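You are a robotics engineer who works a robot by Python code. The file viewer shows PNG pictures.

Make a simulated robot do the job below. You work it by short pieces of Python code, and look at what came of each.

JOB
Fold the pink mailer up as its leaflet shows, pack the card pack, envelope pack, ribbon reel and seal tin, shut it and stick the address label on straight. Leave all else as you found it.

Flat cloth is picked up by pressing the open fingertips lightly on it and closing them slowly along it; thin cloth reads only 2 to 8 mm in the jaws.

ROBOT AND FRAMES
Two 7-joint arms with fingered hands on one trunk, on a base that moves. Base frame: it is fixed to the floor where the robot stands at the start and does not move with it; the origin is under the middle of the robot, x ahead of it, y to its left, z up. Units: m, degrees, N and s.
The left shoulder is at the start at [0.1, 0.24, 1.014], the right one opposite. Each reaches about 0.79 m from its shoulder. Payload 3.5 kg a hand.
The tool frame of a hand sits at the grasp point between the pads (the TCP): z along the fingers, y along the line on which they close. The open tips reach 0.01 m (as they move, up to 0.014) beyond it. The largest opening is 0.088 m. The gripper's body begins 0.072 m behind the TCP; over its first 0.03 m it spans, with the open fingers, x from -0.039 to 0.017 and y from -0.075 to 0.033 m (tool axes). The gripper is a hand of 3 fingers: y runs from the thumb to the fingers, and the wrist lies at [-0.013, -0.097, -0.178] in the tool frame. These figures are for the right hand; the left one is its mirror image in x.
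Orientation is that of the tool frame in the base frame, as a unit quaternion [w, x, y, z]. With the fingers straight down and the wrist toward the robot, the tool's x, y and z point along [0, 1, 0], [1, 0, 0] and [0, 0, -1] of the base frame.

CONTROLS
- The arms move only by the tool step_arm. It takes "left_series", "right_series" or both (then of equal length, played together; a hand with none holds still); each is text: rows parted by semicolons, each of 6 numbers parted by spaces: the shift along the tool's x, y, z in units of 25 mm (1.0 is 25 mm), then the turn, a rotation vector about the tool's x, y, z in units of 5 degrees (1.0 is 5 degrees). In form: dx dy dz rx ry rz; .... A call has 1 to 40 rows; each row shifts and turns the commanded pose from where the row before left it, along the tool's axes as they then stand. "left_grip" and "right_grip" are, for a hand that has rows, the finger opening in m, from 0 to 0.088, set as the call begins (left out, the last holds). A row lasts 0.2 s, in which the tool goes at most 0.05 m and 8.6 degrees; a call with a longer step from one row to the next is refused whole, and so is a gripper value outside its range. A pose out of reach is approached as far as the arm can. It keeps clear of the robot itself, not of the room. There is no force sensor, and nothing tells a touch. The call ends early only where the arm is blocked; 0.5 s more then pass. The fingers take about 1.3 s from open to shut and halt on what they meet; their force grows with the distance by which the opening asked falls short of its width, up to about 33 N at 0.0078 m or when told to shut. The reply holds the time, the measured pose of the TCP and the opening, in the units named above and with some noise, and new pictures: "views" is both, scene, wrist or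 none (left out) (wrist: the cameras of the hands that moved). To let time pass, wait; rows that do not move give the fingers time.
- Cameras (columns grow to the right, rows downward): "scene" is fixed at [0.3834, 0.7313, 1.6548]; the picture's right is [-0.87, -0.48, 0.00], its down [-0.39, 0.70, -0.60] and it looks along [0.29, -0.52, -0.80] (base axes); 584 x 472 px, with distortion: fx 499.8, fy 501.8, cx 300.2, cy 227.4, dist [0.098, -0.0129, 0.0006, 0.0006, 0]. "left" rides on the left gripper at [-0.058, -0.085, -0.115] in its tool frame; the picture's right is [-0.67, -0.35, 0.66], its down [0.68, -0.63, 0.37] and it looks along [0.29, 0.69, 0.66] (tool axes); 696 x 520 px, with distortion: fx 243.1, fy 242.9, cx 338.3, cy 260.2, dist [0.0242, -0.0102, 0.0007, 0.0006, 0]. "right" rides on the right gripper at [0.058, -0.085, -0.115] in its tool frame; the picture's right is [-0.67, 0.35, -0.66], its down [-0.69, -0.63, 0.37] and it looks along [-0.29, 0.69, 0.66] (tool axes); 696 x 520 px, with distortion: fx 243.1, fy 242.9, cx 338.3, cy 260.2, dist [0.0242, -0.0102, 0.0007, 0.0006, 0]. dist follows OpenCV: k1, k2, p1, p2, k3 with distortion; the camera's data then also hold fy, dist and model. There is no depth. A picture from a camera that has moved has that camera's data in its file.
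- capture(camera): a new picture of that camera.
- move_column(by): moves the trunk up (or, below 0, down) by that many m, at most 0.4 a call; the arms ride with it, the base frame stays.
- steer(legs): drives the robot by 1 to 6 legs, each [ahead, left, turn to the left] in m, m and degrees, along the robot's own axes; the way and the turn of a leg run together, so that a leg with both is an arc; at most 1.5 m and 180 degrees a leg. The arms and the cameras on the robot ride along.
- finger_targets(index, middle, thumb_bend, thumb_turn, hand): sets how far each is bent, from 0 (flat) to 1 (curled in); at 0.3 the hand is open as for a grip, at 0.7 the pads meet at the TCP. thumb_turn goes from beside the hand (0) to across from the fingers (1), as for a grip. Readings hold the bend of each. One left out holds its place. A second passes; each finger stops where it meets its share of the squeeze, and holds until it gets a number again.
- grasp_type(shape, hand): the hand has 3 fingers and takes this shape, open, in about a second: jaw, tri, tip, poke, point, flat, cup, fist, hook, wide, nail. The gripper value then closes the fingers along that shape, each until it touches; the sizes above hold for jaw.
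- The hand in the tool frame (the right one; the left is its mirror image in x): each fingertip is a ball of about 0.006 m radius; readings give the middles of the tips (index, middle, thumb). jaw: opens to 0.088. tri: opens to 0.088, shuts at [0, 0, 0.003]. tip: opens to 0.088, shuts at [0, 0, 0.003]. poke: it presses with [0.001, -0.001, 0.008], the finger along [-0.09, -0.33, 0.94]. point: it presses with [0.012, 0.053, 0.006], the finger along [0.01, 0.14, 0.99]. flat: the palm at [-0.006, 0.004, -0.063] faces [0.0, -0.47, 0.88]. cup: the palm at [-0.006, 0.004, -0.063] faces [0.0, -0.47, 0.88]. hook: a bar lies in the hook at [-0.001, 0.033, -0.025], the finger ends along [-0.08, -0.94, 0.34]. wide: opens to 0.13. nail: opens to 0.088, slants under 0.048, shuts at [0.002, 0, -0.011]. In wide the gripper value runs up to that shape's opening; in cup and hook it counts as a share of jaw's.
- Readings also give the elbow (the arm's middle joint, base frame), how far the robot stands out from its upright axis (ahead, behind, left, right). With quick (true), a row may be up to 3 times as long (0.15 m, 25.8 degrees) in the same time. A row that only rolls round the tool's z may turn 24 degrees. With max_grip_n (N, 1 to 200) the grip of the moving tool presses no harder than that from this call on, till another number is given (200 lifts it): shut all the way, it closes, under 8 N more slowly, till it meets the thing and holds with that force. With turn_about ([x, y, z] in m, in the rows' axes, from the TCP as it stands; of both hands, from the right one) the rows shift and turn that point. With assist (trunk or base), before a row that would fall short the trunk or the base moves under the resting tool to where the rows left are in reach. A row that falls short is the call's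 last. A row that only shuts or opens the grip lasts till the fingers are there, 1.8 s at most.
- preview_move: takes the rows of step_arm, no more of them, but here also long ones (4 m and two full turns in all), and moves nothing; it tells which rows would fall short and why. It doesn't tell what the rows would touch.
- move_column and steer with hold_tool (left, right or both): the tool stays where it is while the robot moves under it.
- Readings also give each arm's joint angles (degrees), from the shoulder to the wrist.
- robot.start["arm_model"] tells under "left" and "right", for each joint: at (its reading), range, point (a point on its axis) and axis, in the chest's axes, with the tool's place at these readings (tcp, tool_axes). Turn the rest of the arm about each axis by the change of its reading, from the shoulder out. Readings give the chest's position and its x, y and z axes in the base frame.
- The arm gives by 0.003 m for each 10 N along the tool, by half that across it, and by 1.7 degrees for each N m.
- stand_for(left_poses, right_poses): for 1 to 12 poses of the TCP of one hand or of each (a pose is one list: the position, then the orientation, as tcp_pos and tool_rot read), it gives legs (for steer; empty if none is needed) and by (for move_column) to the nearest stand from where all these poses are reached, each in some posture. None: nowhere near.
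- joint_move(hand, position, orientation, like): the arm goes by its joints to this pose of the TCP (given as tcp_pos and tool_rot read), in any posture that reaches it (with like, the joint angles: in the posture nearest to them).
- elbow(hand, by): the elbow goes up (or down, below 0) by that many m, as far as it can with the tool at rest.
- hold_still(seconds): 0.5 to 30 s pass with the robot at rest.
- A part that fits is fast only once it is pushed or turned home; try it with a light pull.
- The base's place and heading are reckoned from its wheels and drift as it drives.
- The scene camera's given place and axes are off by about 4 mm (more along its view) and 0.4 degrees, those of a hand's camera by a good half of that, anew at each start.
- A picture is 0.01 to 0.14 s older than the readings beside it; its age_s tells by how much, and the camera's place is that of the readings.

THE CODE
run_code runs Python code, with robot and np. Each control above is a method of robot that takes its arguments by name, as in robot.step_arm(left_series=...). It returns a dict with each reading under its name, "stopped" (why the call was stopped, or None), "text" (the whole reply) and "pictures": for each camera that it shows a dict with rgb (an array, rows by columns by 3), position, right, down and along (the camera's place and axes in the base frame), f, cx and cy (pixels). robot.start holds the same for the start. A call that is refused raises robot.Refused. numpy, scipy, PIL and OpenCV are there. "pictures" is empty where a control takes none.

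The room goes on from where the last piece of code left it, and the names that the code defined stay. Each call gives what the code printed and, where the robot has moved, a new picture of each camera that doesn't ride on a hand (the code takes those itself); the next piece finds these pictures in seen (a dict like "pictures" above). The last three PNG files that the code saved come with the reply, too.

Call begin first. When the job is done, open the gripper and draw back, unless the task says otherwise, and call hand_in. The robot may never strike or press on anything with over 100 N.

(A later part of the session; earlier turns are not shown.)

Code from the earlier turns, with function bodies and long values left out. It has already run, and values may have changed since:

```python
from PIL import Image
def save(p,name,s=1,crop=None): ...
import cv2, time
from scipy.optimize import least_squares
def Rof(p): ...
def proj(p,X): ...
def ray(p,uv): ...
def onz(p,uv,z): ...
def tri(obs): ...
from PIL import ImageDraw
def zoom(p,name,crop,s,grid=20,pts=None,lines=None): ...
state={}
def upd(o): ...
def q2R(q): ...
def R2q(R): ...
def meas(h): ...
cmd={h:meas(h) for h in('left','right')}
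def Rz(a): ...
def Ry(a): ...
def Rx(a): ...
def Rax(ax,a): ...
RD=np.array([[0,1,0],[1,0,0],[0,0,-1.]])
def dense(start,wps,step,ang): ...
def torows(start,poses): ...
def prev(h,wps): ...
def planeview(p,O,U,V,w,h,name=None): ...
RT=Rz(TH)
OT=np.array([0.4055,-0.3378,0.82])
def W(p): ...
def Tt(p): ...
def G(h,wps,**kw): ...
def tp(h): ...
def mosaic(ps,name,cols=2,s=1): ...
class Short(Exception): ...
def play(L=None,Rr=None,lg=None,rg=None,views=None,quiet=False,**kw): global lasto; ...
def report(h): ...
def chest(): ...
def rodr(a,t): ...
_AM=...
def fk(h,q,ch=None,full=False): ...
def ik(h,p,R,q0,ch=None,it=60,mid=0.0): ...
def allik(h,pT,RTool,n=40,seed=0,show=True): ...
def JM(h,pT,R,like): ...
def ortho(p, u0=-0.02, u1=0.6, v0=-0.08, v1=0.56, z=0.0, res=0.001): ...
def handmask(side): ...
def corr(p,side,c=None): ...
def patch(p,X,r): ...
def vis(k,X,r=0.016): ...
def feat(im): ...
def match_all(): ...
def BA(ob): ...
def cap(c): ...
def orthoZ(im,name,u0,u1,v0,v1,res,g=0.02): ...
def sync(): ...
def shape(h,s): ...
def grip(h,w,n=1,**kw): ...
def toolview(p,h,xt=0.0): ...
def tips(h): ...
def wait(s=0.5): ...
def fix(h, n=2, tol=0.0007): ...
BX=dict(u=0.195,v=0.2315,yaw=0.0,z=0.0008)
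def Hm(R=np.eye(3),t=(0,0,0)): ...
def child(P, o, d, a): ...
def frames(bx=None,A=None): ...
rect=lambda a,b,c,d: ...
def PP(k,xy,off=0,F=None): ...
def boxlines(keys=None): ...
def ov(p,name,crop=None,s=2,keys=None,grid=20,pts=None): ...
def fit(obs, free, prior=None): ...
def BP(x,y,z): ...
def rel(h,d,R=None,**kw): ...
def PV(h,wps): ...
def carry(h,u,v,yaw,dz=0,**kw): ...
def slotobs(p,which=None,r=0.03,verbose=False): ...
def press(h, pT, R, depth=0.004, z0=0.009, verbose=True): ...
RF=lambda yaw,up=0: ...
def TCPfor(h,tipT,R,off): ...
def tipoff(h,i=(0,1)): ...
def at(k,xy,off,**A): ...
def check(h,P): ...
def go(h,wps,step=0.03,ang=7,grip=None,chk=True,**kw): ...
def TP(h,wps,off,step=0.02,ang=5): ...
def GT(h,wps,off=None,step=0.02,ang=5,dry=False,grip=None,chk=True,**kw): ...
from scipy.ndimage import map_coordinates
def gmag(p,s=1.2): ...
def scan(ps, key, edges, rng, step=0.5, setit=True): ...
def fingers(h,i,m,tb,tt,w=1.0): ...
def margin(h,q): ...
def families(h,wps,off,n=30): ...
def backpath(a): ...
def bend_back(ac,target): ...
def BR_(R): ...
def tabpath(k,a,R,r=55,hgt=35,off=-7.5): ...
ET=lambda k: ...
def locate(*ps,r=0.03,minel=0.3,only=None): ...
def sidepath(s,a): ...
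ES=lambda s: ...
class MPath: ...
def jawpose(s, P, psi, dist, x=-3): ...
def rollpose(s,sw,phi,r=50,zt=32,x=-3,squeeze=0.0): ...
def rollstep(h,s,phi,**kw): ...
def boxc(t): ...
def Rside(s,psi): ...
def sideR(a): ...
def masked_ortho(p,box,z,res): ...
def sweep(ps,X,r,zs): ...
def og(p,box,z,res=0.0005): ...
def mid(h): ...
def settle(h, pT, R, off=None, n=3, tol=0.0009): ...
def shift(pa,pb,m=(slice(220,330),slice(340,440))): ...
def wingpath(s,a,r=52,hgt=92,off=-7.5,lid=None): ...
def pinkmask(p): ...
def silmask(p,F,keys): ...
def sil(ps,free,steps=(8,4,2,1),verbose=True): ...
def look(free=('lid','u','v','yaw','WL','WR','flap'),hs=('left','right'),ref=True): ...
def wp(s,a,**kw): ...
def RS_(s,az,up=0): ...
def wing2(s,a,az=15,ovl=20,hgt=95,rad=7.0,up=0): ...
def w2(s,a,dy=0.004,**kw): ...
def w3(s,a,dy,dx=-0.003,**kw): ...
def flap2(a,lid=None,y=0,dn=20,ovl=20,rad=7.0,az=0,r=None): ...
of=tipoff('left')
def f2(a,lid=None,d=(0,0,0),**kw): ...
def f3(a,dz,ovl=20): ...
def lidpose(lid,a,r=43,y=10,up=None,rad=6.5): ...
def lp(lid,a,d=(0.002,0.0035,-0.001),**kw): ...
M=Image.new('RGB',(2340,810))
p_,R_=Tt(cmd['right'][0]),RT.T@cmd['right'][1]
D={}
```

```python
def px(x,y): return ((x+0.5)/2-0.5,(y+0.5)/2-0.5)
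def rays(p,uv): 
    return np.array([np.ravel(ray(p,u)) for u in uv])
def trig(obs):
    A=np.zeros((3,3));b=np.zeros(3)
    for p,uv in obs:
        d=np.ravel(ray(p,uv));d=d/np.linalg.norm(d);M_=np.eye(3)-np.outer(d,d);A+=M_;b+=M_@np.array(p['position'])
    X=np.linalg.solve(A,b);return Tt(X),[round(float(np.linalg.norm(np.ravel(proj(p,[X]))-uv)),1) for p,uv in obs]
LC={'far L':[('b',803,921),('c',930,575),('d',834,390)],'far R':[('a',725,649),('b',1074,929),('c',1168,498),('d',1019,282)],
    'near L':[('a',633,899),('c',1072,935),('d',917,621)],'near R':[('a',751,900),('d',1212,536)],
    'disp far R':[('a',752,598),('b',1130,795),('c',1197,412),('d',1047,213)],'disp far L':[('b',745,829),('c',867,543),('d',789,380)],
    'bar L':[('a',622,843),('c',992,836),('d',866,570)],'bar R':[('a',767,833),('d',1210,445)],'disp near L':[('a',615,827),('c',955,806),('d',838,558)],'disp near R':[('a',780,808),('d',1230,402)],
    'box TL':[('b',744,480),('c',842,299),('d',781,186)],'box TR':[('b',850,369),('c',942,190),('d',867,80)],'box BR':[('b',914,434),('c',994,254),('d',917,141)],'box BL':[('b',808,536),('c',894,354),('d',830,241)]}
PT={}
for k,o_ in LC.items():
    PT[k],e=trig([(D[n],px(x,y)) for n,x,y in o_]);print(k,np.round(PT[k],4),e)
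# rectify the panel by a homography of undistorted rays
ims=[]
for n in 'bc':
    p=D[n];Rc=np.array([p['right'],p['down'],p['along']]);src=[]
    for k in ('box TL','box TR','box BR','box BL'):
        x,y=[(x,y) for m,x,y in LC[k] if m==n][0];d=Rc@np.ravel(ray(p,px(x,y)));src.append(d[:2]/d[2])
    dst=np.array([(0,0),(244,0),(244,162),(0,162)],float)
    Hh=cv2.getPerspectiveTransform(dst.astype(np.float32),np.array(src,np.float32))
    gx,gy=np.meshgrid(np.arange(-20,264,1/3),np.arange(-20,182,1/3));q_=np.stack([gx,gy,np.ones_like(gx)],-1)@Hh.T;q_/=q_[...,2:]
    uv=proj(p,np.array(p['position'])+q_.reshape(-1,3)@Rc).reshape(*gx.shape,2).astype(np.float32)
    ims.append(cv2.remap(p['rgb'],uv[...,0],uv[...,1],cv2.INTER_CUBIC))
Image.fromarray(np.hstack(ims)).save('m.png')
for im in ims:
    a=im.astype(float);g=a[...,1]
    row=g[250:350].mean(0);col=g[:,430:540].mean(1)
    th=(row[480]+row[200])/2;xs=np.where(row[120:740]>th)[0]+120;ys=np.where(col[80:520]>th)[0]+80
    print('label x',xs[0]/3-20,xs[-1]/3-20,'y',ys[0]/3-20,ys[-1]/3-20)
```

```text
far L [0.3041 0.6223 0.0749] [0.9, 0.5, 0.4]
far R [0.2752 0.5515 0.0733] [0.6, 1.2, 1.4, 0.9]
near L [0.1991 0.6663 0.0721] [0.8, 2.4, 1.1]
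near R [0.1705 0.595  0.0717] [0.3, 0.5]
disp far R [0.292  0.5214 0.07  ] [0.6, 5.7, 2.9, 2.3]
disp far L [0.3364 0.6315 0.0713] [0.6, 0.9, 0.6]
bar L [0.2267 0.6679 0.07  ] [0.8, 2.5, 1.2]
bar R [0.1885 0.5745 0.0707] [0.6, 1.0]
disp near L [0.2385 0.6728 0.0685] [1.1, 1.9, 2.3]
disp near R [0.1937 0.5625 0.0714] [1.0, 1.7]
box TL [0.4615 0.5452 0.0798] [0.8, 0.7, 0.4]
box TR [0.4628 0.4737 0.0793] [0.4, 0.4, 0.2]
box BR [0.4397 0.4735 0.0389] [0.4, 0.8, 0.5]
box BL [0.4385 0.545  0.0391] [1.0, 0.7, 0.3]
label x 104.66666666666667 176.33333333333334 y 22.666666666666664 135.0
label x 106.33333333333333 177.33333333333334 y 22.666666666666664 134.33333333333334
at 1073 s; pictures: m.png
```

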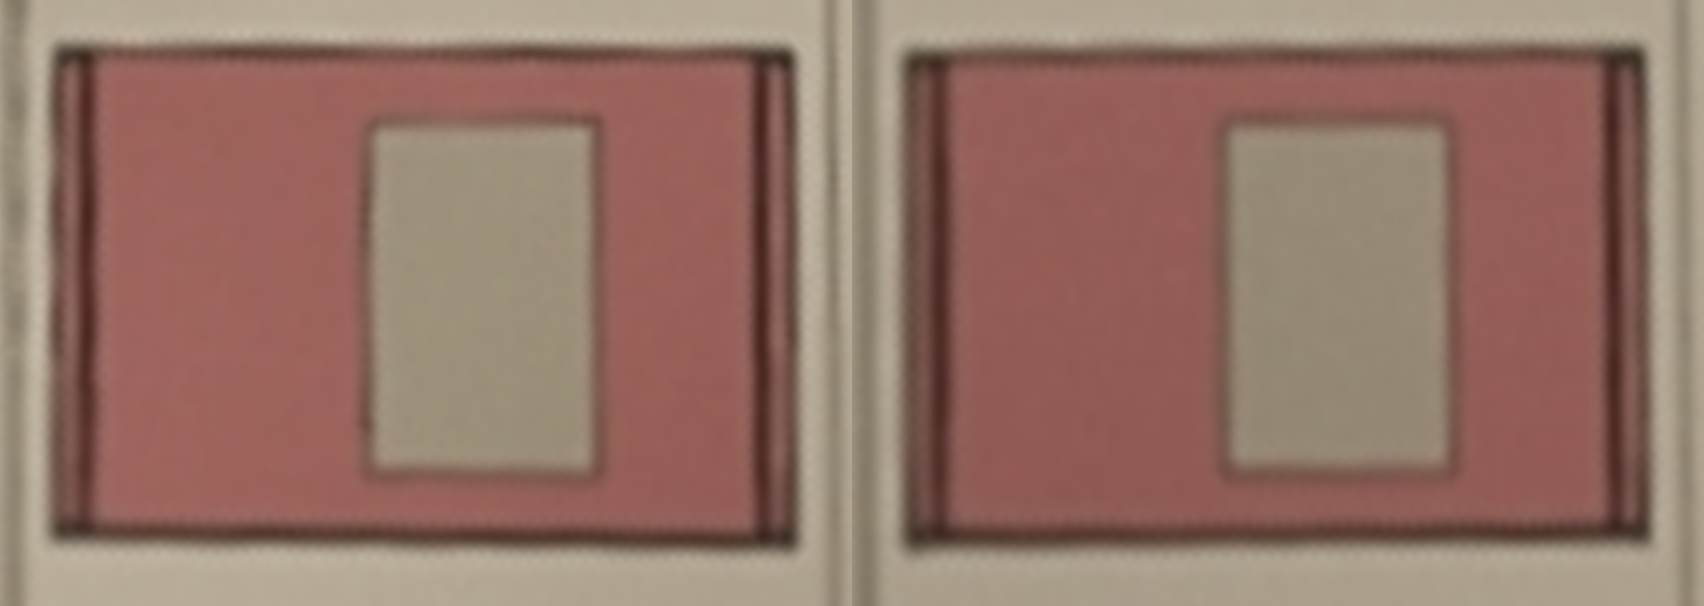

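```python
RU=np.array([[0,0,1],[-1,0,0],[0,-1,0.]])
def RUp(yaw,p): return Rz(yaw)@Ry(p)@RU
nearm=(PT['near L']+PT['near R'])/2;farm=(PT['far L']+PT['far R'])/2
la=farm-nearm;la[2]=0;la/=np.linalg.norm(la);LY=np.degrees(np.arctan2(la[1],la[0]));print(nearm,LY)
pz=np.array([0,0,0.003])
P0=nearm+la*0.012;P0[2]=0.072
wps=[(P0-la*0.05,RUp(LY,0)),(P0,RUp(LY,0)),(P0-la*0.01+[0,0,0.06],RUp(LY,20)),(np.array([0.16,0.45,0.16]),RUp(-12,25)),(BP(-35,-19,150),RUp(BX['yaw'],25)),(BP(-35,-19,118),RUp(BX['yaw'],25)),(BP(-80,-19,118),RUp(BX['yaw'],25))]
print('palm up, pick only');fam=families('left',wps[:3],pz,n=40)
print('palm up, all');fam=families('left',wps,pz,n=40)
print(state['left_joint angles'],_AM['left']['rng'].T)
def RDn(yaw,p): return Rz(yaw)@Ry(-(90-p))@RD
w2_=[(P0-la*0.05,RDn(LY,28)),(P0,RDn(LY,28)),(P0-la*0.01+[0,0,0.06],RDn(LY,28)),(np.array([0.16,0.45,0.16]),RDn(-12,28)),(BP(-35,-19,150),RDn(BX['yaw'],28)),(BP(-35,-19,118),RDn(BX['yaw'],28))]
print('palm down');fam2=families('left',w2_,pz,n=40)
```

```text
[0.1848 0.6306 0.0719] -22.624624039854947
palm up, pick only
17 [  10   66  -30  127   34  -47 -125] [  42   71  -39  124   79  -77 -121] min|q6| 46 elbow [-0.23  0.9   0.21] [-0.13  0.89  0.28]
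15 [ 43  82 -73 128   8 -41 -84] [  82   83  -90  125   71  -51 -112] min|q6| 40 elbow [-0.16  0.91  0.31] [-0.1   0.88  0.4 ]
15 [  68   83 -103  128   -4  -43  -63] [ 112   77 -128  124   58  -34 -100] min|q6| 34 elbow [-0.12  0.9   0.35] [-0.08  0.85  0.47]
14 [   0   37   -6  126   52  -65 -158] [  27   45  -11  123   82 -109 -127] min|q6| 65 elbow [-0.28  0.81  0.1 ] [-0.14  0.83  0.15]
palm up, all
17 [  10   66  -30  127   34  -47 -125] [  84    1  -72   87   85 -120  -44] min|q6| 46 elbow [-0.23  0.9   0.21] [0.02 0.53 0.27]
15 [ 43  82 -73 128   8 -41 -84] [106   4 -92  87  95 -92 -44] min|q6| 40 elbow [-0.16  0.91  0.31] [0.02 0.51 0.38]
15 [  68   83 -103  128   -4  -43  -63] [ 124    1 -108   87  103  -67  -48] min|q6| 34 elbow [-0.12  0.9   0.35] [-0.01  0.47  0.45]
14 [   0   37   -6  126   52  -65 -158] [  70   -6  -59   86   76 -136  -48] min|q6| 65 elbow [-0.28  0.81  0.1 ] [-0.02  0.52  0.21]
[38.0, 57.6, -17.1, 107.3, 75.8, -96.8, 63.8] [[ -66.  -23. -147.    2. -164. -164. -172.]
 [ 170.  147.  147.  144.  164.  164.  172.]]
palm down
14 [ 18  70 -55 112  75  54 -47] [  40   -8  -64   81   83   90 -123] min|q6| 47 elbow [-0.21  0.9   0.23] [-0.11  0.55  0.1 ]
12 [ 10  65 -43 112 -85 -44 159] [ 37  -9 -61  81 -50 -85 106] min|q6| 36 elbow [-0.23  0.9   0.2 ] [-0.13  0.54  0.09]
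8 [  2  57 -30 111  66  32 -37] [  31  -13  -55   81   77   76 -121] min|q6| 16 elbow [-0.27  0.88  0.17] [-0.16  0.53  0.08]
at 1073 s; pictures: none, as the robot has not moved
```

```python
q0=np.array(state['left_joint angles'],float)
def pose_of(q):
    p,R=fk('left',q)[:2];return Tt(p),RT.T@R
print(pose_of(q0)[0],tp('left')[0])
PA=(np.array([0.17,0.68,0.22]),RD);PB=(P0-la*0.03+[0,0,0.13],RUp(LY,20))
qa,e=ik('left',W(PA[0]),RT@PA[1],q0);print(np.round(qa),e)
qb,e=ik('left',W(PB[0]),RT@PB[1],np.array([42,71,-39,124,79,-77,-121.]));print(np.round(qb),e)
roll_=[pose_of(qa+(qb-qa)*t) for t in np.linspace(0,1,13)]
for p,R in roll_: print(np.round(p,3),'cam',np.round(p+R@[-0.058,-0.095,-0.13],3),'wrist',np.round(p+R@[0.013,-0.097,-0.178],3))
GT('left',[PA]+roll_[1:-1]+[PB,(P0-la*0.045+[0,0,0.03],RUp(LY,5)),(P0-la*0.04,RUp(LY,0))],np.zeros(3),dry=True)
```

```text
[0.2166 0.7073 0.1404] [0.2195 0.7087 0.1366]
[  45.   65.  -16.  119.   93. -112.   82.] 1.8103134549583603e-06
[  48.   80.  -35.  129.   92.  -82. -118.] 0.00017314393913902355
[0.17 0.68 0.22] cam [0.075 0.622 0.35 ] wrist [0.073 0.693 0.398]
[0.165 0.683 0.215] cam [0.056 0.629 0.336] wrist [0.071 0.69  0.395]
[0.162 0.686 0.212] cam [0.041 0.642 0.324] wrist [0.068 0.687 0.392]
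[0.161 0.689 0.209] cam [0.03  0.659 0.315] wrist [0.066 0.685 0.389]
[0.162 0.691 0.208] cam [0.025 0.678 0.309] wrist [0.063 0.683 0.385]
[0.165 0.692 0.207] cam [0.025 0.697 0.306] wrist [0.061 0.681 0.382]
[0.168 0.69  0.207] cam [0.03  0.715 0.305] wrist [0.058 0.68  0.378]
[0.171 0.686 0.207] cam [0.039 0.73  0.307] wrist [0.055 0.679 0.374]
[0.174 0.68  0.207] cam [0.052 0.74  0.311] wrist [0.052 0.678 0.37 ]
[0.175 0.671 0.207] cam [0.067 0.745 0.317] wrist [0.049 0.677 0.366]
[0.175 0.661 0.206] cam [0.082 0.744 0.323] wrist [0.046 0.677 0.362]
[0.173 0.65  0.205] cam [0.096 0.737 0.33 ] wrist [0.043 0.677 0.358]
[0.168 0.638 0.202] cam [0.108 0.726 0.336] wrist [0.039 0.677 0.354]
ok
at 1075 s; pictures: scene
```

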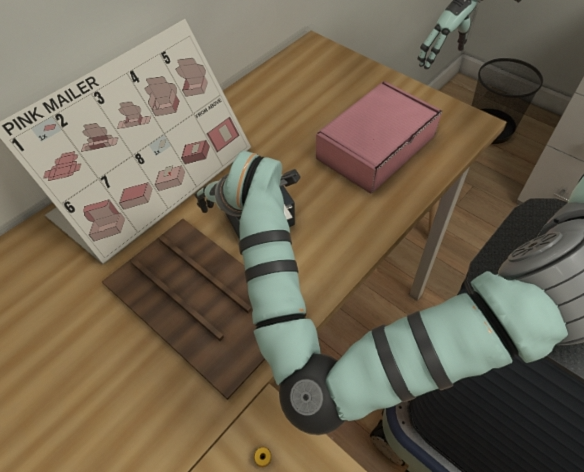

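```python
G('left',[PA],grip=0.034,step=0.015,quiet=True)
G('left',roll_[1:-1]+[PB],step=0.015,ang=5)
G('left',[(P0-la*0.048+[0,0,0.04],RUp(LY,5))],step=0.012,ang=3)
D['e']=cap('left')
G('left',[(P0-la*0.042,RUp(LY,0))],step=0.008,ang=3)
settle('left',P0-la*0.04,RUp(LY,0),n=2)
D['f']=cap('left')
lab=[W(PT[k]) for k in ('far L','far R','near R','near L','far L')]
zoom(D['e'],'l.png',(0,0,696,520),2,grid=0,pts=lab+[W(PT['bar L']),W(PT['bar R'])])
zoom(D['f'],'l2.png',(0,0,696,520),2,grid=0,pts=lab+[W(t) for t in tips('left')])
print(tips('left'))
```

```text
left T [0.167  0.6352 0.2022] err mm [-1.1 -2.4  0.2] rot err [ 0.3 -0.2 -0.2] w 0.0341 q [  34   57  -11  129   97 -113 -115]
left T [0.1508 0.6429 0.1114] err mm [-0.7 -1.6 -0.6] rot err [ 0.2 -0.2 -0. ] w 0.0341 q [   7   38   -4  131   61  -84 -147]
left T [0.1576 0.6413 0.0717] err mm [ 0.5 -0.9 -0.3] rot err [ 0.6 -0.1 -0.1] w 0.0341 q [   2   36   -7  125   51  -67 -157]
settled [0.6 0.6 0. ] [-0.3  0.  -0.2]
[[0.1622 0.647  0.0492]
 [0.1569 0.6341 0.049 ]
 [0.1595 0.6434 0.095 ]]
at 1097 s; pictures: scene, l.png, l2.png
```

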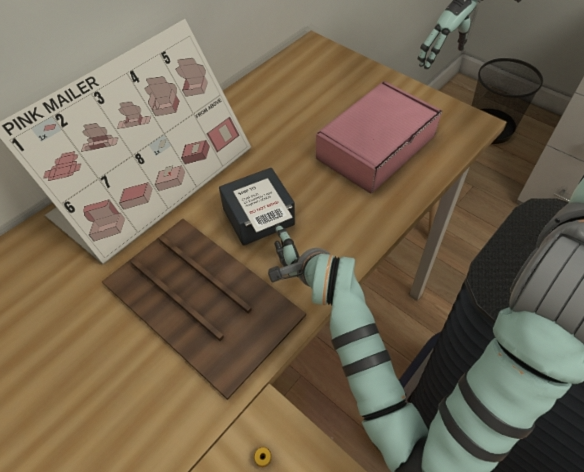

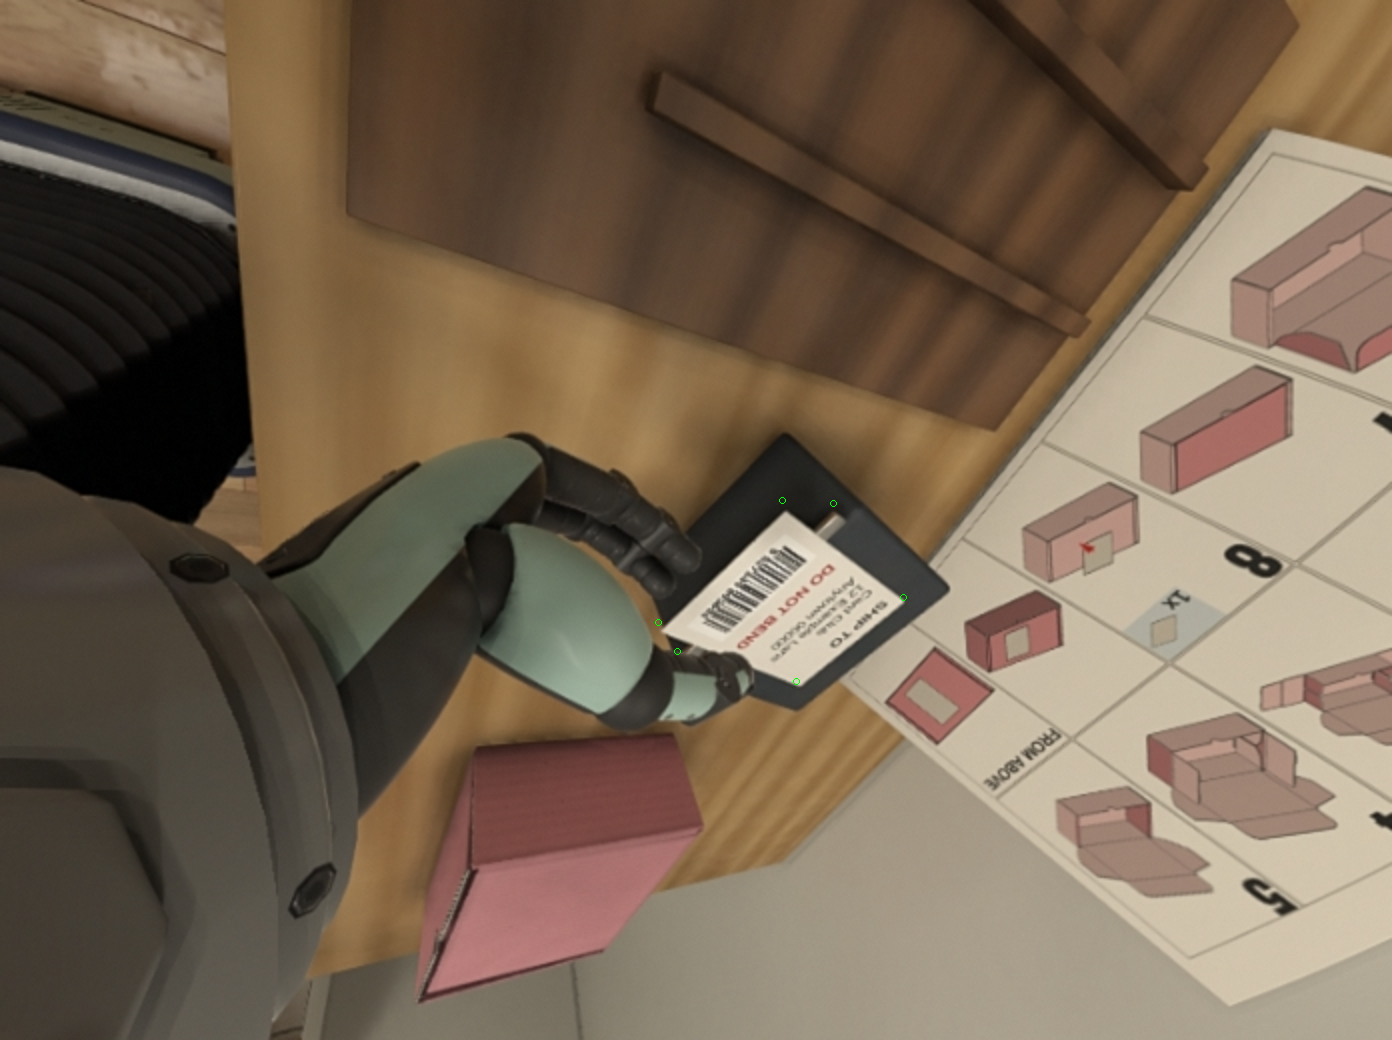

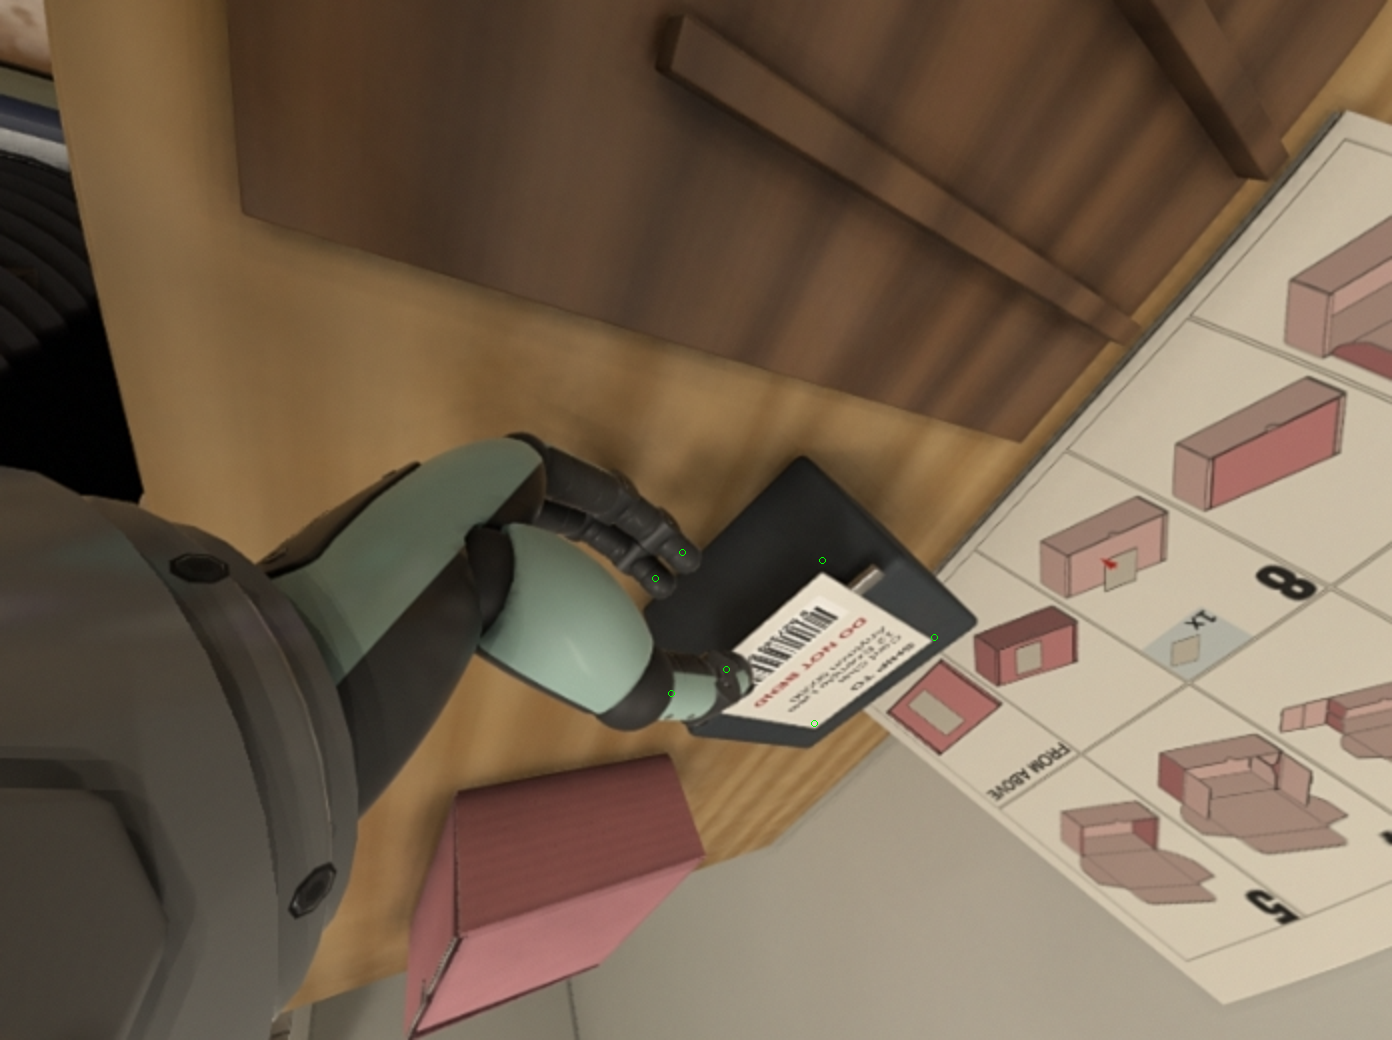

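```python
def corner(p,uv,r=5):
    g=cv2.cvtColor(p['rgb'],cv2.COLOR_RGB2GRAY).astype(np.float32)
    c=cv2.cornerSubPix(g,np.array([[uv]],np.float32),(r,r),(-1,-1),(3,40,0.01));return c[0,0]
LC2={'near L':[('e',787,511),('f',823,572)],'near R':[('e',661,632)],'far L':[('e',906,600),('f',933,641)],'far R':[('e',798,686),('f',813,729)]}
for k,o_ in LC2.items():
    ob=[(D[n],corner(D[n],px(x,y),3)) for n,x,y in LC[k]+o_]
    X,e=trig(ob);print(k,'all',np.round(X,4),e)
    X,e=trig(ob[-len(o_)-2:]);print(k,'last',np.round(X,4),e)
    if len(o_)>1: X,e=trig(ob[-2:]);print(k,'new',np.round(X,4),e)
for z in (0.072,0.074,0.076):
    print(z,[np.round(Tt(onz(D[n],corner(D[n],px(x,y),3),0.82+z))[0,:2],4).tolist() for n,x,y in LC['near L'][1:]+LC2['near L']])
```

```text
near L all [0.1987 0.6648 0.0755] [1.8, 2.7, 1.6, 1.6, 1.4]
near L last [0.1981 0.6653 0.0769] [1.9, 0.7, 1.0, 2.2]
near L new [0.2025 0.6618 0.0726] [0.6, 0.7]
near R all [0.1704 0.5942 0.0744] [1.5, 2.7, 1.6]
near R last [0.1704 0.5942 0.0744] [1.5, 2.7, 1.6]
far L all [0.3035 0.622  0.0761] [1.4, 1.6, 0.8, 1.0, 1.3]
far L last [0.3026 0.6225 0.0769] [1.3, 0.5, 0.8, 1.6]
far L new [0.31   0.6178 0.0731] [0.3, 0.4]
far R all [0.2751 0.5515 0.0753] [1.7, 0.3, 2.6, 1.7, 1.5, 0.7]
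far R last [0.274  0.5529 0.0769] [1.6, 0.7, 0.9, 1.2]
far R new [0.2805 0.546  0.0733] [0.4, 0.4]
0.072 [[0.1982, 0.6671], [0.2001, 0.6661], [0.2034, 0.6618], [0.2031, 0.6608]]
0.074 [[0.1983, 0.6667], [0.1993, 0.666], [0.2015, 0.6629], [0.2002, 0.6627]]
0.076 [[0.1985, 0.6662], [0.1986, 0.6658], [0.1997, 0.6641], [0.1973, 0.6646]]
at 1097 s; pictures: none, as the robot has not moved
```

```python
lb=np.array([-la[1],la[0],0])
Ru=RUp(LY,0)
for n,d in (('g',-la*0.04-lb*0.07),('h',-la*0.01-lb*0.07+[0,0,0.07]),('i',la*0.03+[0,0,0.08]),('j',-la*0.04+lb*0.035+[0,0,0.03])):
    if n=='h': G('left',[(P0-la*0.04-lb*0.07+[0,0,0.06],Ru)],step=0.012,quiet=True)
    if n=='j': G('left',[(P0-la*0.04+[0,0,0.08],Ru)],step=0.012,quiet=True)
    G('left',[(P0+d,Ru)],step=0.012);wait(0.5);D[n]=cap('left')
guess={k:PT[k]+[0,0,0.004] for k in LC2}
NEW={}
for k in LC2:
    ob=[]
    for n in 'efghij':
        uv=np.ravel(proj(D[n],[W(guess[k])]))
        if HM_ok(uv) if 'HM_ok' in globals() else True:
            c=corner(D[n],uv,5);c=corner(D[n],c,3);ob.append((n,c))
    NEW[k]=ob
ims=[]
for n in 'efghij':
    im=Image.fromarray(D[n]['rgb']);dr=ImageDraw.Draw(im)
    for k in NEW:
        c=dict(NEW[k])[n];dr.ellipse([c[0]-2,c[1]-2,c[0]+2,c[1]+2],outline=(0,255,0))
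    c=np.ravel(proj(D[n],[W((nearm+farm)/2)]));ims.append(im.crop((int(c[0])-110,int(c[1])-110,int(c[0])+110,int(c[1])+110)).resize((550,550),Image.BICUBIC))
M=Image.new('RGB',(1650,1100));[M.paste(im,(550*(i%3),550*(i//3))) for i,im in enumerate(ims)];M.save('m.png')
```

```text
left T [0.1334 0.5763 0.0727] err mm [ 1.5 -0.5  0.7] rot err [ 0.2 -0.2 -0. ] w 0.0341 q [   2   29  -16  131   39  -73 -148]
left T [0.1606 0.5623 0.1415] err mm [ 0.9 -3.  -0.5] rot err [ 0.2 -0.4 -0.1] w 0.0341 q [  15   28  -14  134   49  -91 -138]
left T [0.2241 0.613  0.1514] err mm [ 0.6 -1.5 -0.6] rot err [ 0.2 -0.2 -0. ] w 0.0341 q [  21   33   -6  121   59  -85 -146]
left T [0.1723 0.6711 0.1022] err mm [-0.1 -2.6  0.2] rot err [ 0.2 -0.4 -0.1] w 0.0341 q [   5   37    1  124   61  -72 -160]
at 1115 s; pictures: scene, m.png
```

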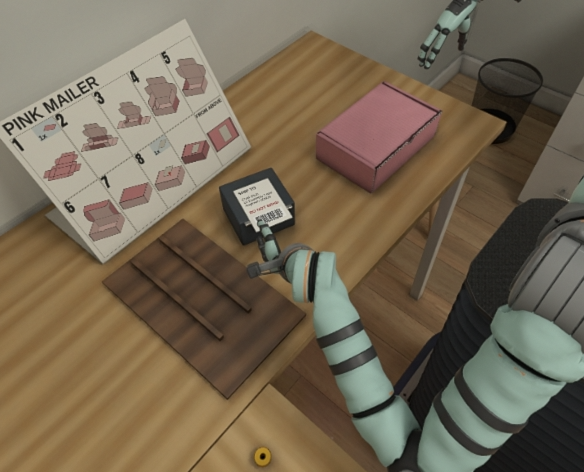

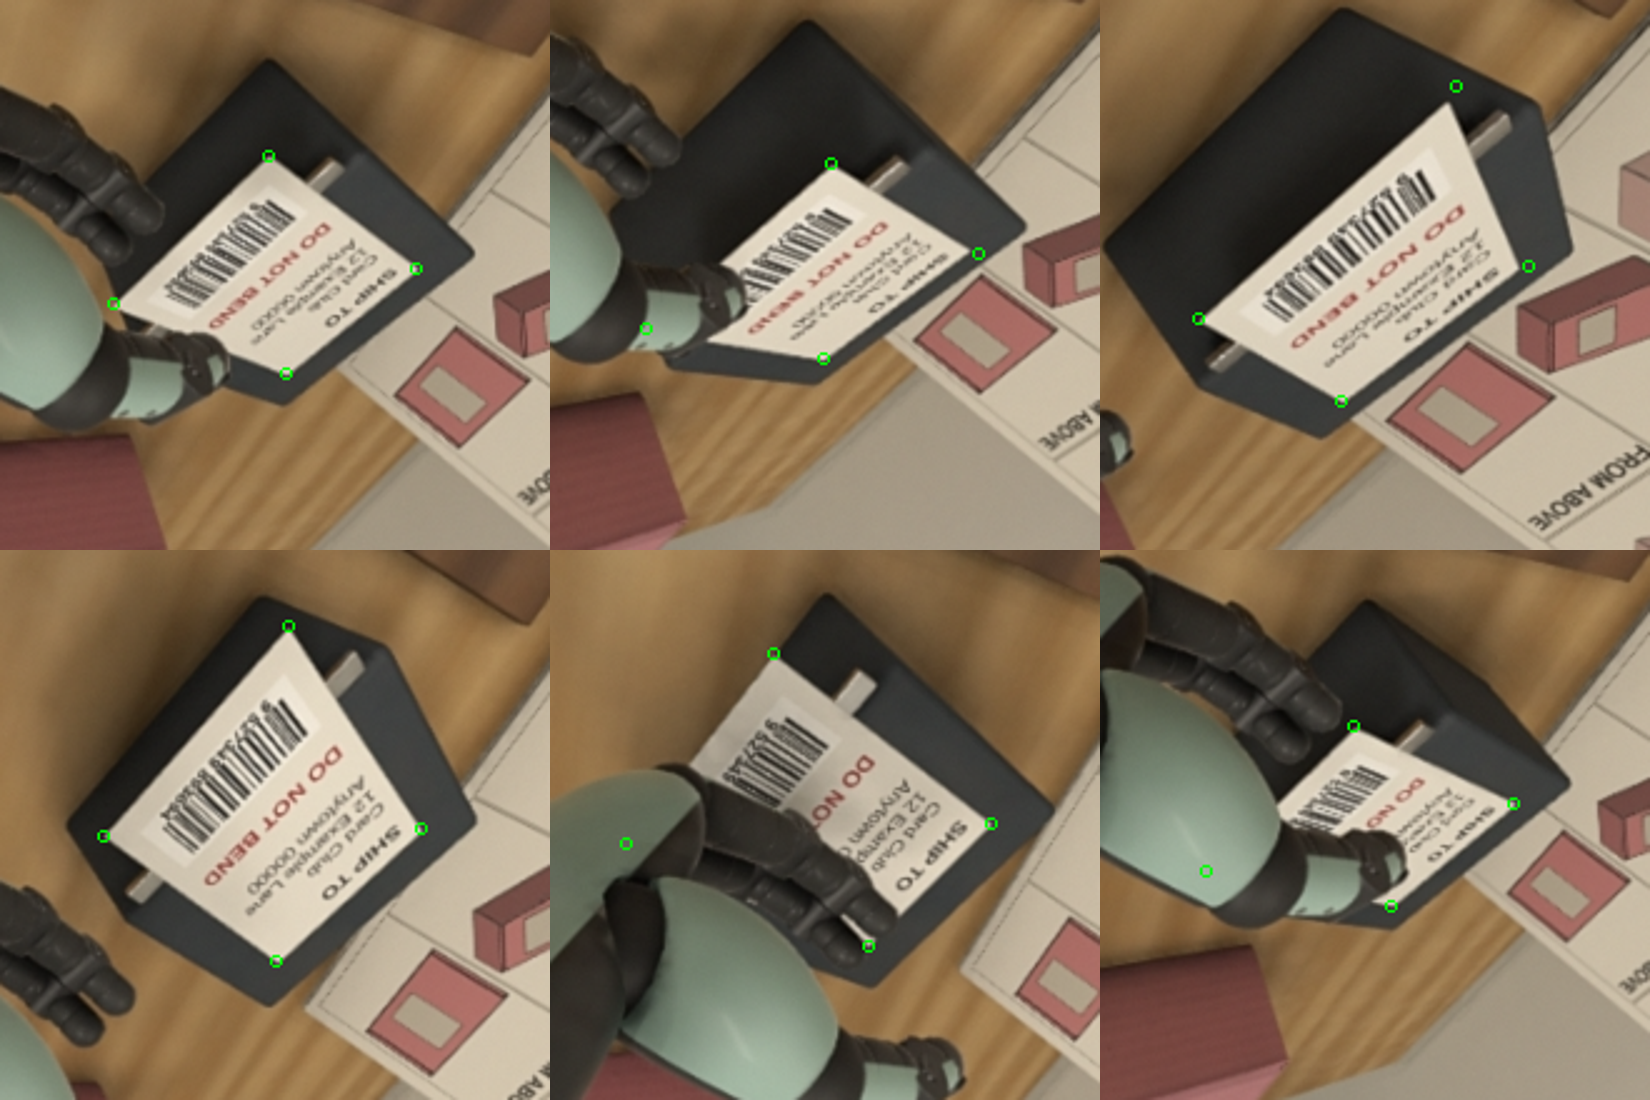

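```python
valid={'near L':'efhij','near R':'egh','far L':'efhij','far R':'efgh'}
Q4={}
for k in valid:
    Q4[k],e=trig([(D[n],dict(NEW[k])[n]) for n in valid[k]]);print(k,np.round(Q4[k],4),e)
def labpts(x,Lx=0.114,Ly=0.076):
    Rl=Rz(x[3])@Ry(x[4])@Rx(x[5]);c=np.array(x[:3])
    return [c+Rl@np.array([a*Lx/2,b*Ly/2,0]) for a,b in ((1,1),(1,-1),(-1,-1),(-1,1))]
def whiteness(p):
    a=p['rgb'].astype(float);return a[...,1]*0.6+a[...,2]*0.4
def labfit(ps,x0,free=(0,1,2,3,4,5),size=(0.114,0.076),radii=(6,4,2.5),minstep=35,span=(0.08,0.92),edges=(0,1,2,3),fsize=False):
    x=np.r_[np.array(x0,float),size];free=list(free)+([6,7] if fsize else [])
    def samp(x):
        C=labpts(x,x[6],x[7]);S=[];N=[]
        for i in edges:
            a,b=C[i],C[(i+1)%4];n=np.cross(b-a,np.cross(C[1]-C[0],C[2]-C[1]));n/=np.linalg.norm(n)
            if n@(a-np.mean(C,0))<0:n=-n
            for t in np.linspace(*span,14): S.append(a+(b-a)*t);N.append(n)
        return np.array(S),np.array(N)
    Ws=[whiteness(p) for p in ps]
    for r in radii:
        S,N=samp(x);obs=[]
        for p,Wh in zip(ps,Ws):
            uv=proj(p,OT+S@RT.T);tg=np.zeros_like(uv)
            for j in range(len(edges)):
                sl=slice(14*j,14*j+14);tg[sl]=np.gradient(uv[sl],axis=0)
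            n=np.c_[tg[:,1],-tg[:,0]];n/=np.linalg.norm(n,axis=1)[:,None];n*=np.sign(((proj(p,OT+(S+N*0.001)@RT.T)-uv)*n).sum(1))[:,None]
            ts=np.arange(-r-2,r+2.01,0.25);I=map_coordinates(Wh,[(uv[:,1,None]+n[:,1,None]*ts),(uv[:,0,None]+n[:,0,None]*ts)],order=1,mode='nearest')
            g=I[:,:-8]-I[:,8:];tt=ts[4:-4];k=g.argmax(1);gm=g.max(1);ins=I[np.arange(len(I)),k]
            ok=(gm>minstep)&(k>0)&(k<len(tt)-1)&(ins>0.75*np.percentile(I[:,0],75))&(uv[:,0]>3)&(uv[:,0]<692)&(uv[:,1]>3)&(uv[:,1]<516)
            w=np.maximum(g-0.6*gm[:,None],0)*(abs(tt[None]-tt[k][:,None])<1.6);tc=(w*tt).sum(1)/np.maximum(w.sum(1),1e-9)
            obs.append((p,ok,uv+n*tc[:,None],n))
        sc=np.array([1e-3]*3+[1,1,1,1e-3,1e-3])[free]
        def res(d):
            y=x.copy();y[free]+=d*sc;S,_=samp(y);X=OT+S@RT.T
            return np.concatenate([((proj(p,X)-t)*n).sum(1)[ok] for p,ok,t,n in obs]+[d*0.01])
        s=least_squares(res,np.zeros(len(free)),loss='soft_l1',f_scale=0.5);x[free]+=s.x*sc
    print('label',np.round(x[:3],4),np.round(x[3:6],1),np.round(x[6:]*1000,1),'n',[int(o[1].sum()) for o in obs],'rms',round(float(np.sqrt(np.mean(np.minimum(s.fun**2,4)))),2))
    return x
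c0=np.mean(list(Q4.values()),0)
xl=labfit([D[n] for n in 'efghij'],np.r_[c0,LY,0,0],fsize=True)
xo=labfit([D[n] for n in 'abcd'],np.r_[(nearm+farm)/2,LY,0,0],fsize=True)
```

```text
near L [0.1997 0.664  0.0754] [0.6, 1.6, 1.2, 0.9, 0.9]
near R [0.1711 0.5935 0.0757] [0.5, 1.2, 0.5]
far L [0.3026 0.6223 0.0779] [0.4, 1.9, 0.5, 0.5, 1.6]
far R [0.2762 0.5502 0.076 ] [0.4, 1.0, 0.8, 0.5]
label [0.2381 0.6071 0.0758] [-22.2   0.2  -0.2] [114.9  76.1] n [55, 48, 56, 56, 31, 38] rms 0.64
label [0.2371 0.6092 0.0745] [-22.3  -0.1   0.2] [114.   76.4] n [38, 20, 51, 56] rms 0.9
at 1115 s; pictures: none, as the robot has not moved
```

```python
LY=xl[3];la=Rz(LY)[:,0];lb=Rz(LY)[:,1];Ru=RUp(LY,0)
P0=xl[:3]-la*(0.0572-0.012);P0[2]=0.0757
GT('left',[(P0-la*0.04+[0,0,0.015],Ru),(P0-la*0.035,Ru)],pz,step=0.01,grip=0.026,quiet=True)
wait(0.5)
settle('left',P0-la*0.025,Ru,n=3)
rel('left',la*0.025,step=0.006,quiet=True)
settle('left',P0,Ru,n=2)
print(tips('left'),state['left_fingertips'])
D['k']=cap('left')
x_=labfit([D['k']],xl[:6],free=(0,1,3),size=(0.1143,0.0762))
zoom(D['k'],'l.png',(240,180,540,440),4,grid=0,pts=[W(c) for c in labpts(xl)])
```

```text
settled [ 0.1  0.1 -0.6] [-0.1  0.1  0.3]
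settled [-0.3 -0.8 -0.1] [-0.   0.2 -0.2]
[[0.1993 0.6286 0.056 ]
 [0.1916 0.6159 0.0565]
 [0.1964 0.6245 0.095 ]] [[-0.0053, 0.0194, 0.0044], [0.0094, 0.0189, 0.0021], [-0.0003, -0.0196, 0.0032]]
label [0.2367 0.6063 0.0758] [-22.4   0.2  -0.2] [114.3  76.2] n [39] rms 0.36
at 1123 s; pictures: scene, l.png
```

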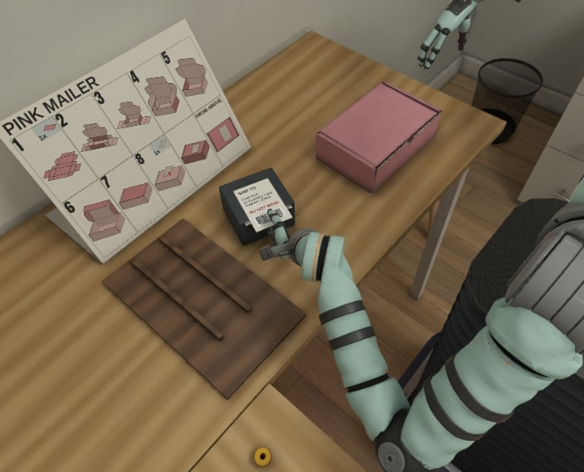

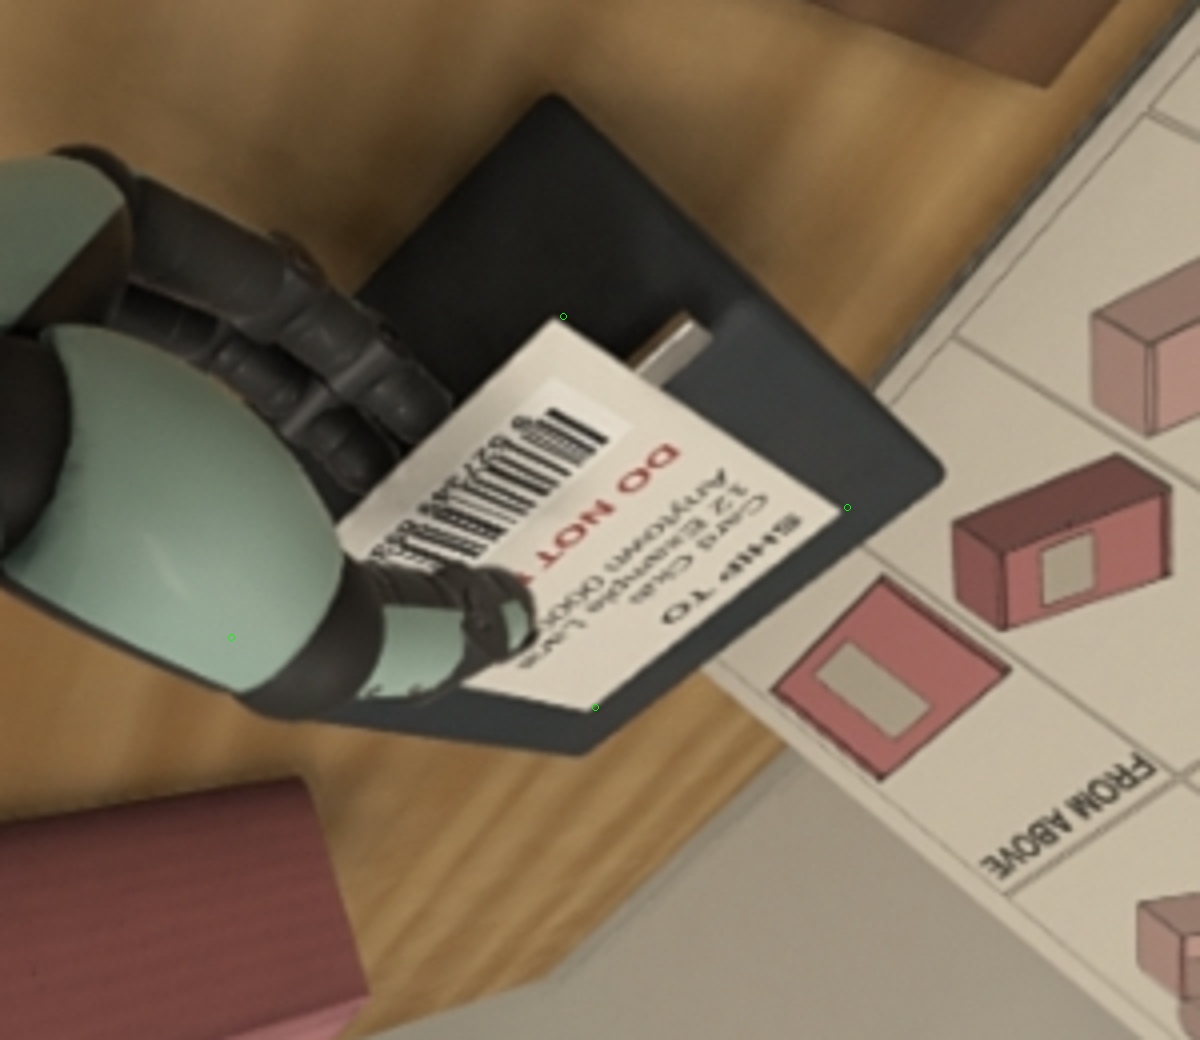

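```python
grip('left',0.010,2,max_grip_n=15)
grip('left',0.0,3)
print(tips('left'),state['left_fingertips'])
D['l']=cap('left')
x_=labfit([D['l']],x_[:6],size=(0.1143,0.0762))
zoom(D['l'],'l.png',(240,180,540,440),4,grid=0,pts=[W(c) for c in labpts(xl)])
```

```text
left T [0.1933 0.6257 0.0757] err mm [-0.4 -2.7 -0.6] rot err [ 0.2 -0.1 -0.2] w 0.0111 q [  10   36  -11  120   50  -68 -153]
left T [0.1933 0.6257 0.0757] err mm [-0.4 -2.7 -0.6] rot err [ 0.1 -0.1 -0.3] w 0.0 q [  10   36  -11  120   50  -68 -153]
[[0.1987 0.631  0.0735]
 [0.1933 0.6159 0.0723]
 [0.1953 0.625  0.0799]] [[-0.007, 0.0022, 0.0029], [0.009, 0.0034, 0.0037], [-0.0001, -0.0042, 0.0021]]
label [0.2297 0.6091 0.0794] [-24.4   2.3   3.7] [114.3  76.2] n [36] rms 0.8
at 1128 s; pictures: scene, l.png
```

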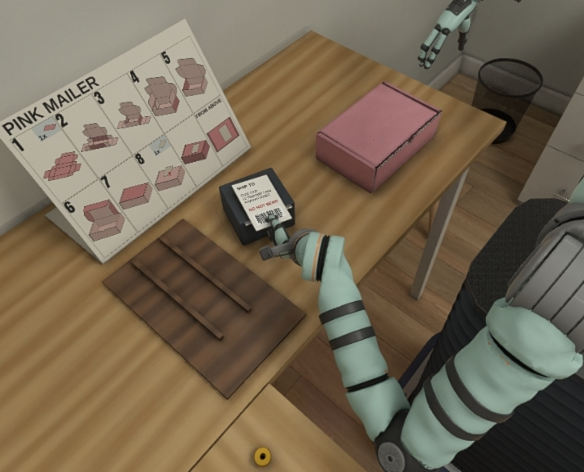

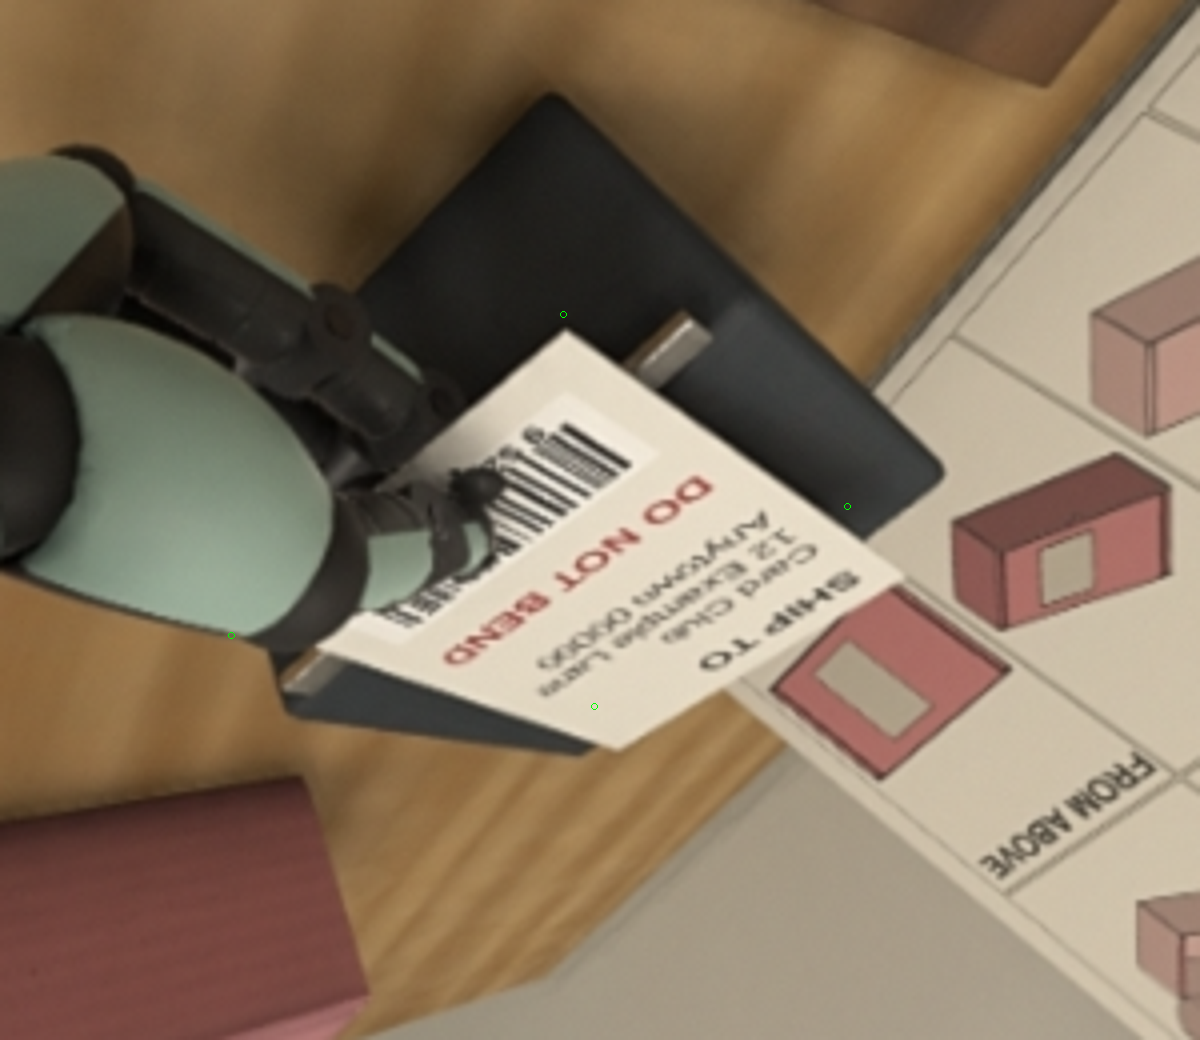

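```python
def z2p(x,y,crop,s): return ((x+0.5)/s-0.5+crop[0],(y+0.5)/s-0.5+crop[1])
cr=(240,180)
uvs={0:z2p(906,580,cr,4),1:z2p(619,750,cr,4),3:z2p(566,328,cr,4),2:z2p(316,648,cr,4)}
def pnp(p,uvs,x0):
    s=least_squares(lambda d:np.concatenate([np.ravel(proj(p,[W(labpts(x0+d*[1e-3,1e-3,1e-3,1,1,1],0.1143,0.0762)[k])]))-uv for k,uv in uvs.items()]),np.zeros(6));print(np.round(s.fun,1));return x0+s.x*[1e-3,1e-3,1e-3,1,1,1]
x1=pnp(D['l'],uvs,xl[:6].copy());print(np.round(x1,4))
x1=labfit([D['l']],x1,size=(0.1143,0.0762),radii=(3,2.5),minstep=15)
def inhand(x):
    p,R=tp('left');Rl=Rz(x[3])@Ry(x[4])@Rx(x[5]);return R.T@(x[:3]-p),R.T@Rl
c_,Rl=inhand(x1);print(np.round(c_,4),np.round(Rl,3))
Rw=Rz(x1[3])@Ry(x1[4])@Rx(x1[5]);print('tips in label frame',np.round((tips('left')-x1[:3])@Rw*1000,1))
zoom(D['l'],'l.png',(300,250,420,370),9,grid=0,pts=[W(t) for t in tips('left')])
pr=cap('right');c=np.ravel(proj(pr,[W(x1[:3])]));zoom(pr,'r.png',(int(c[0])-70,int(c[1])-60,int(c[0])+70,int(c[1])+60),7,grid=0,pts=[W(c) for c in labpts(x1)])
```

```text
[-4.2 -3.4  6.8  2.9  3.6  4.3 -5.7 -4.3]
[  0.2559   0.5946   0.0757 -21.5109  -9.219   -1.6206]
label [0.2361 0.608  0.084 ] [-21.9  -7.5   5.8] [114.3  76.2] n [43] rms 0.33
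[ 0.     -0.0083  0.0463] [[-0.008 -0.994  0.105]
 [-0.132 -0.103 -0.986]
 [ 0.991 -0.022 -0.13 ]]
tips in label frame [[-44.3   6.9  -5.5]
 [-43.8  -9.2  -5.1]
 [-44.3   0.7   1.7]]
at 1130 s; pictures: l.png, r.png
```

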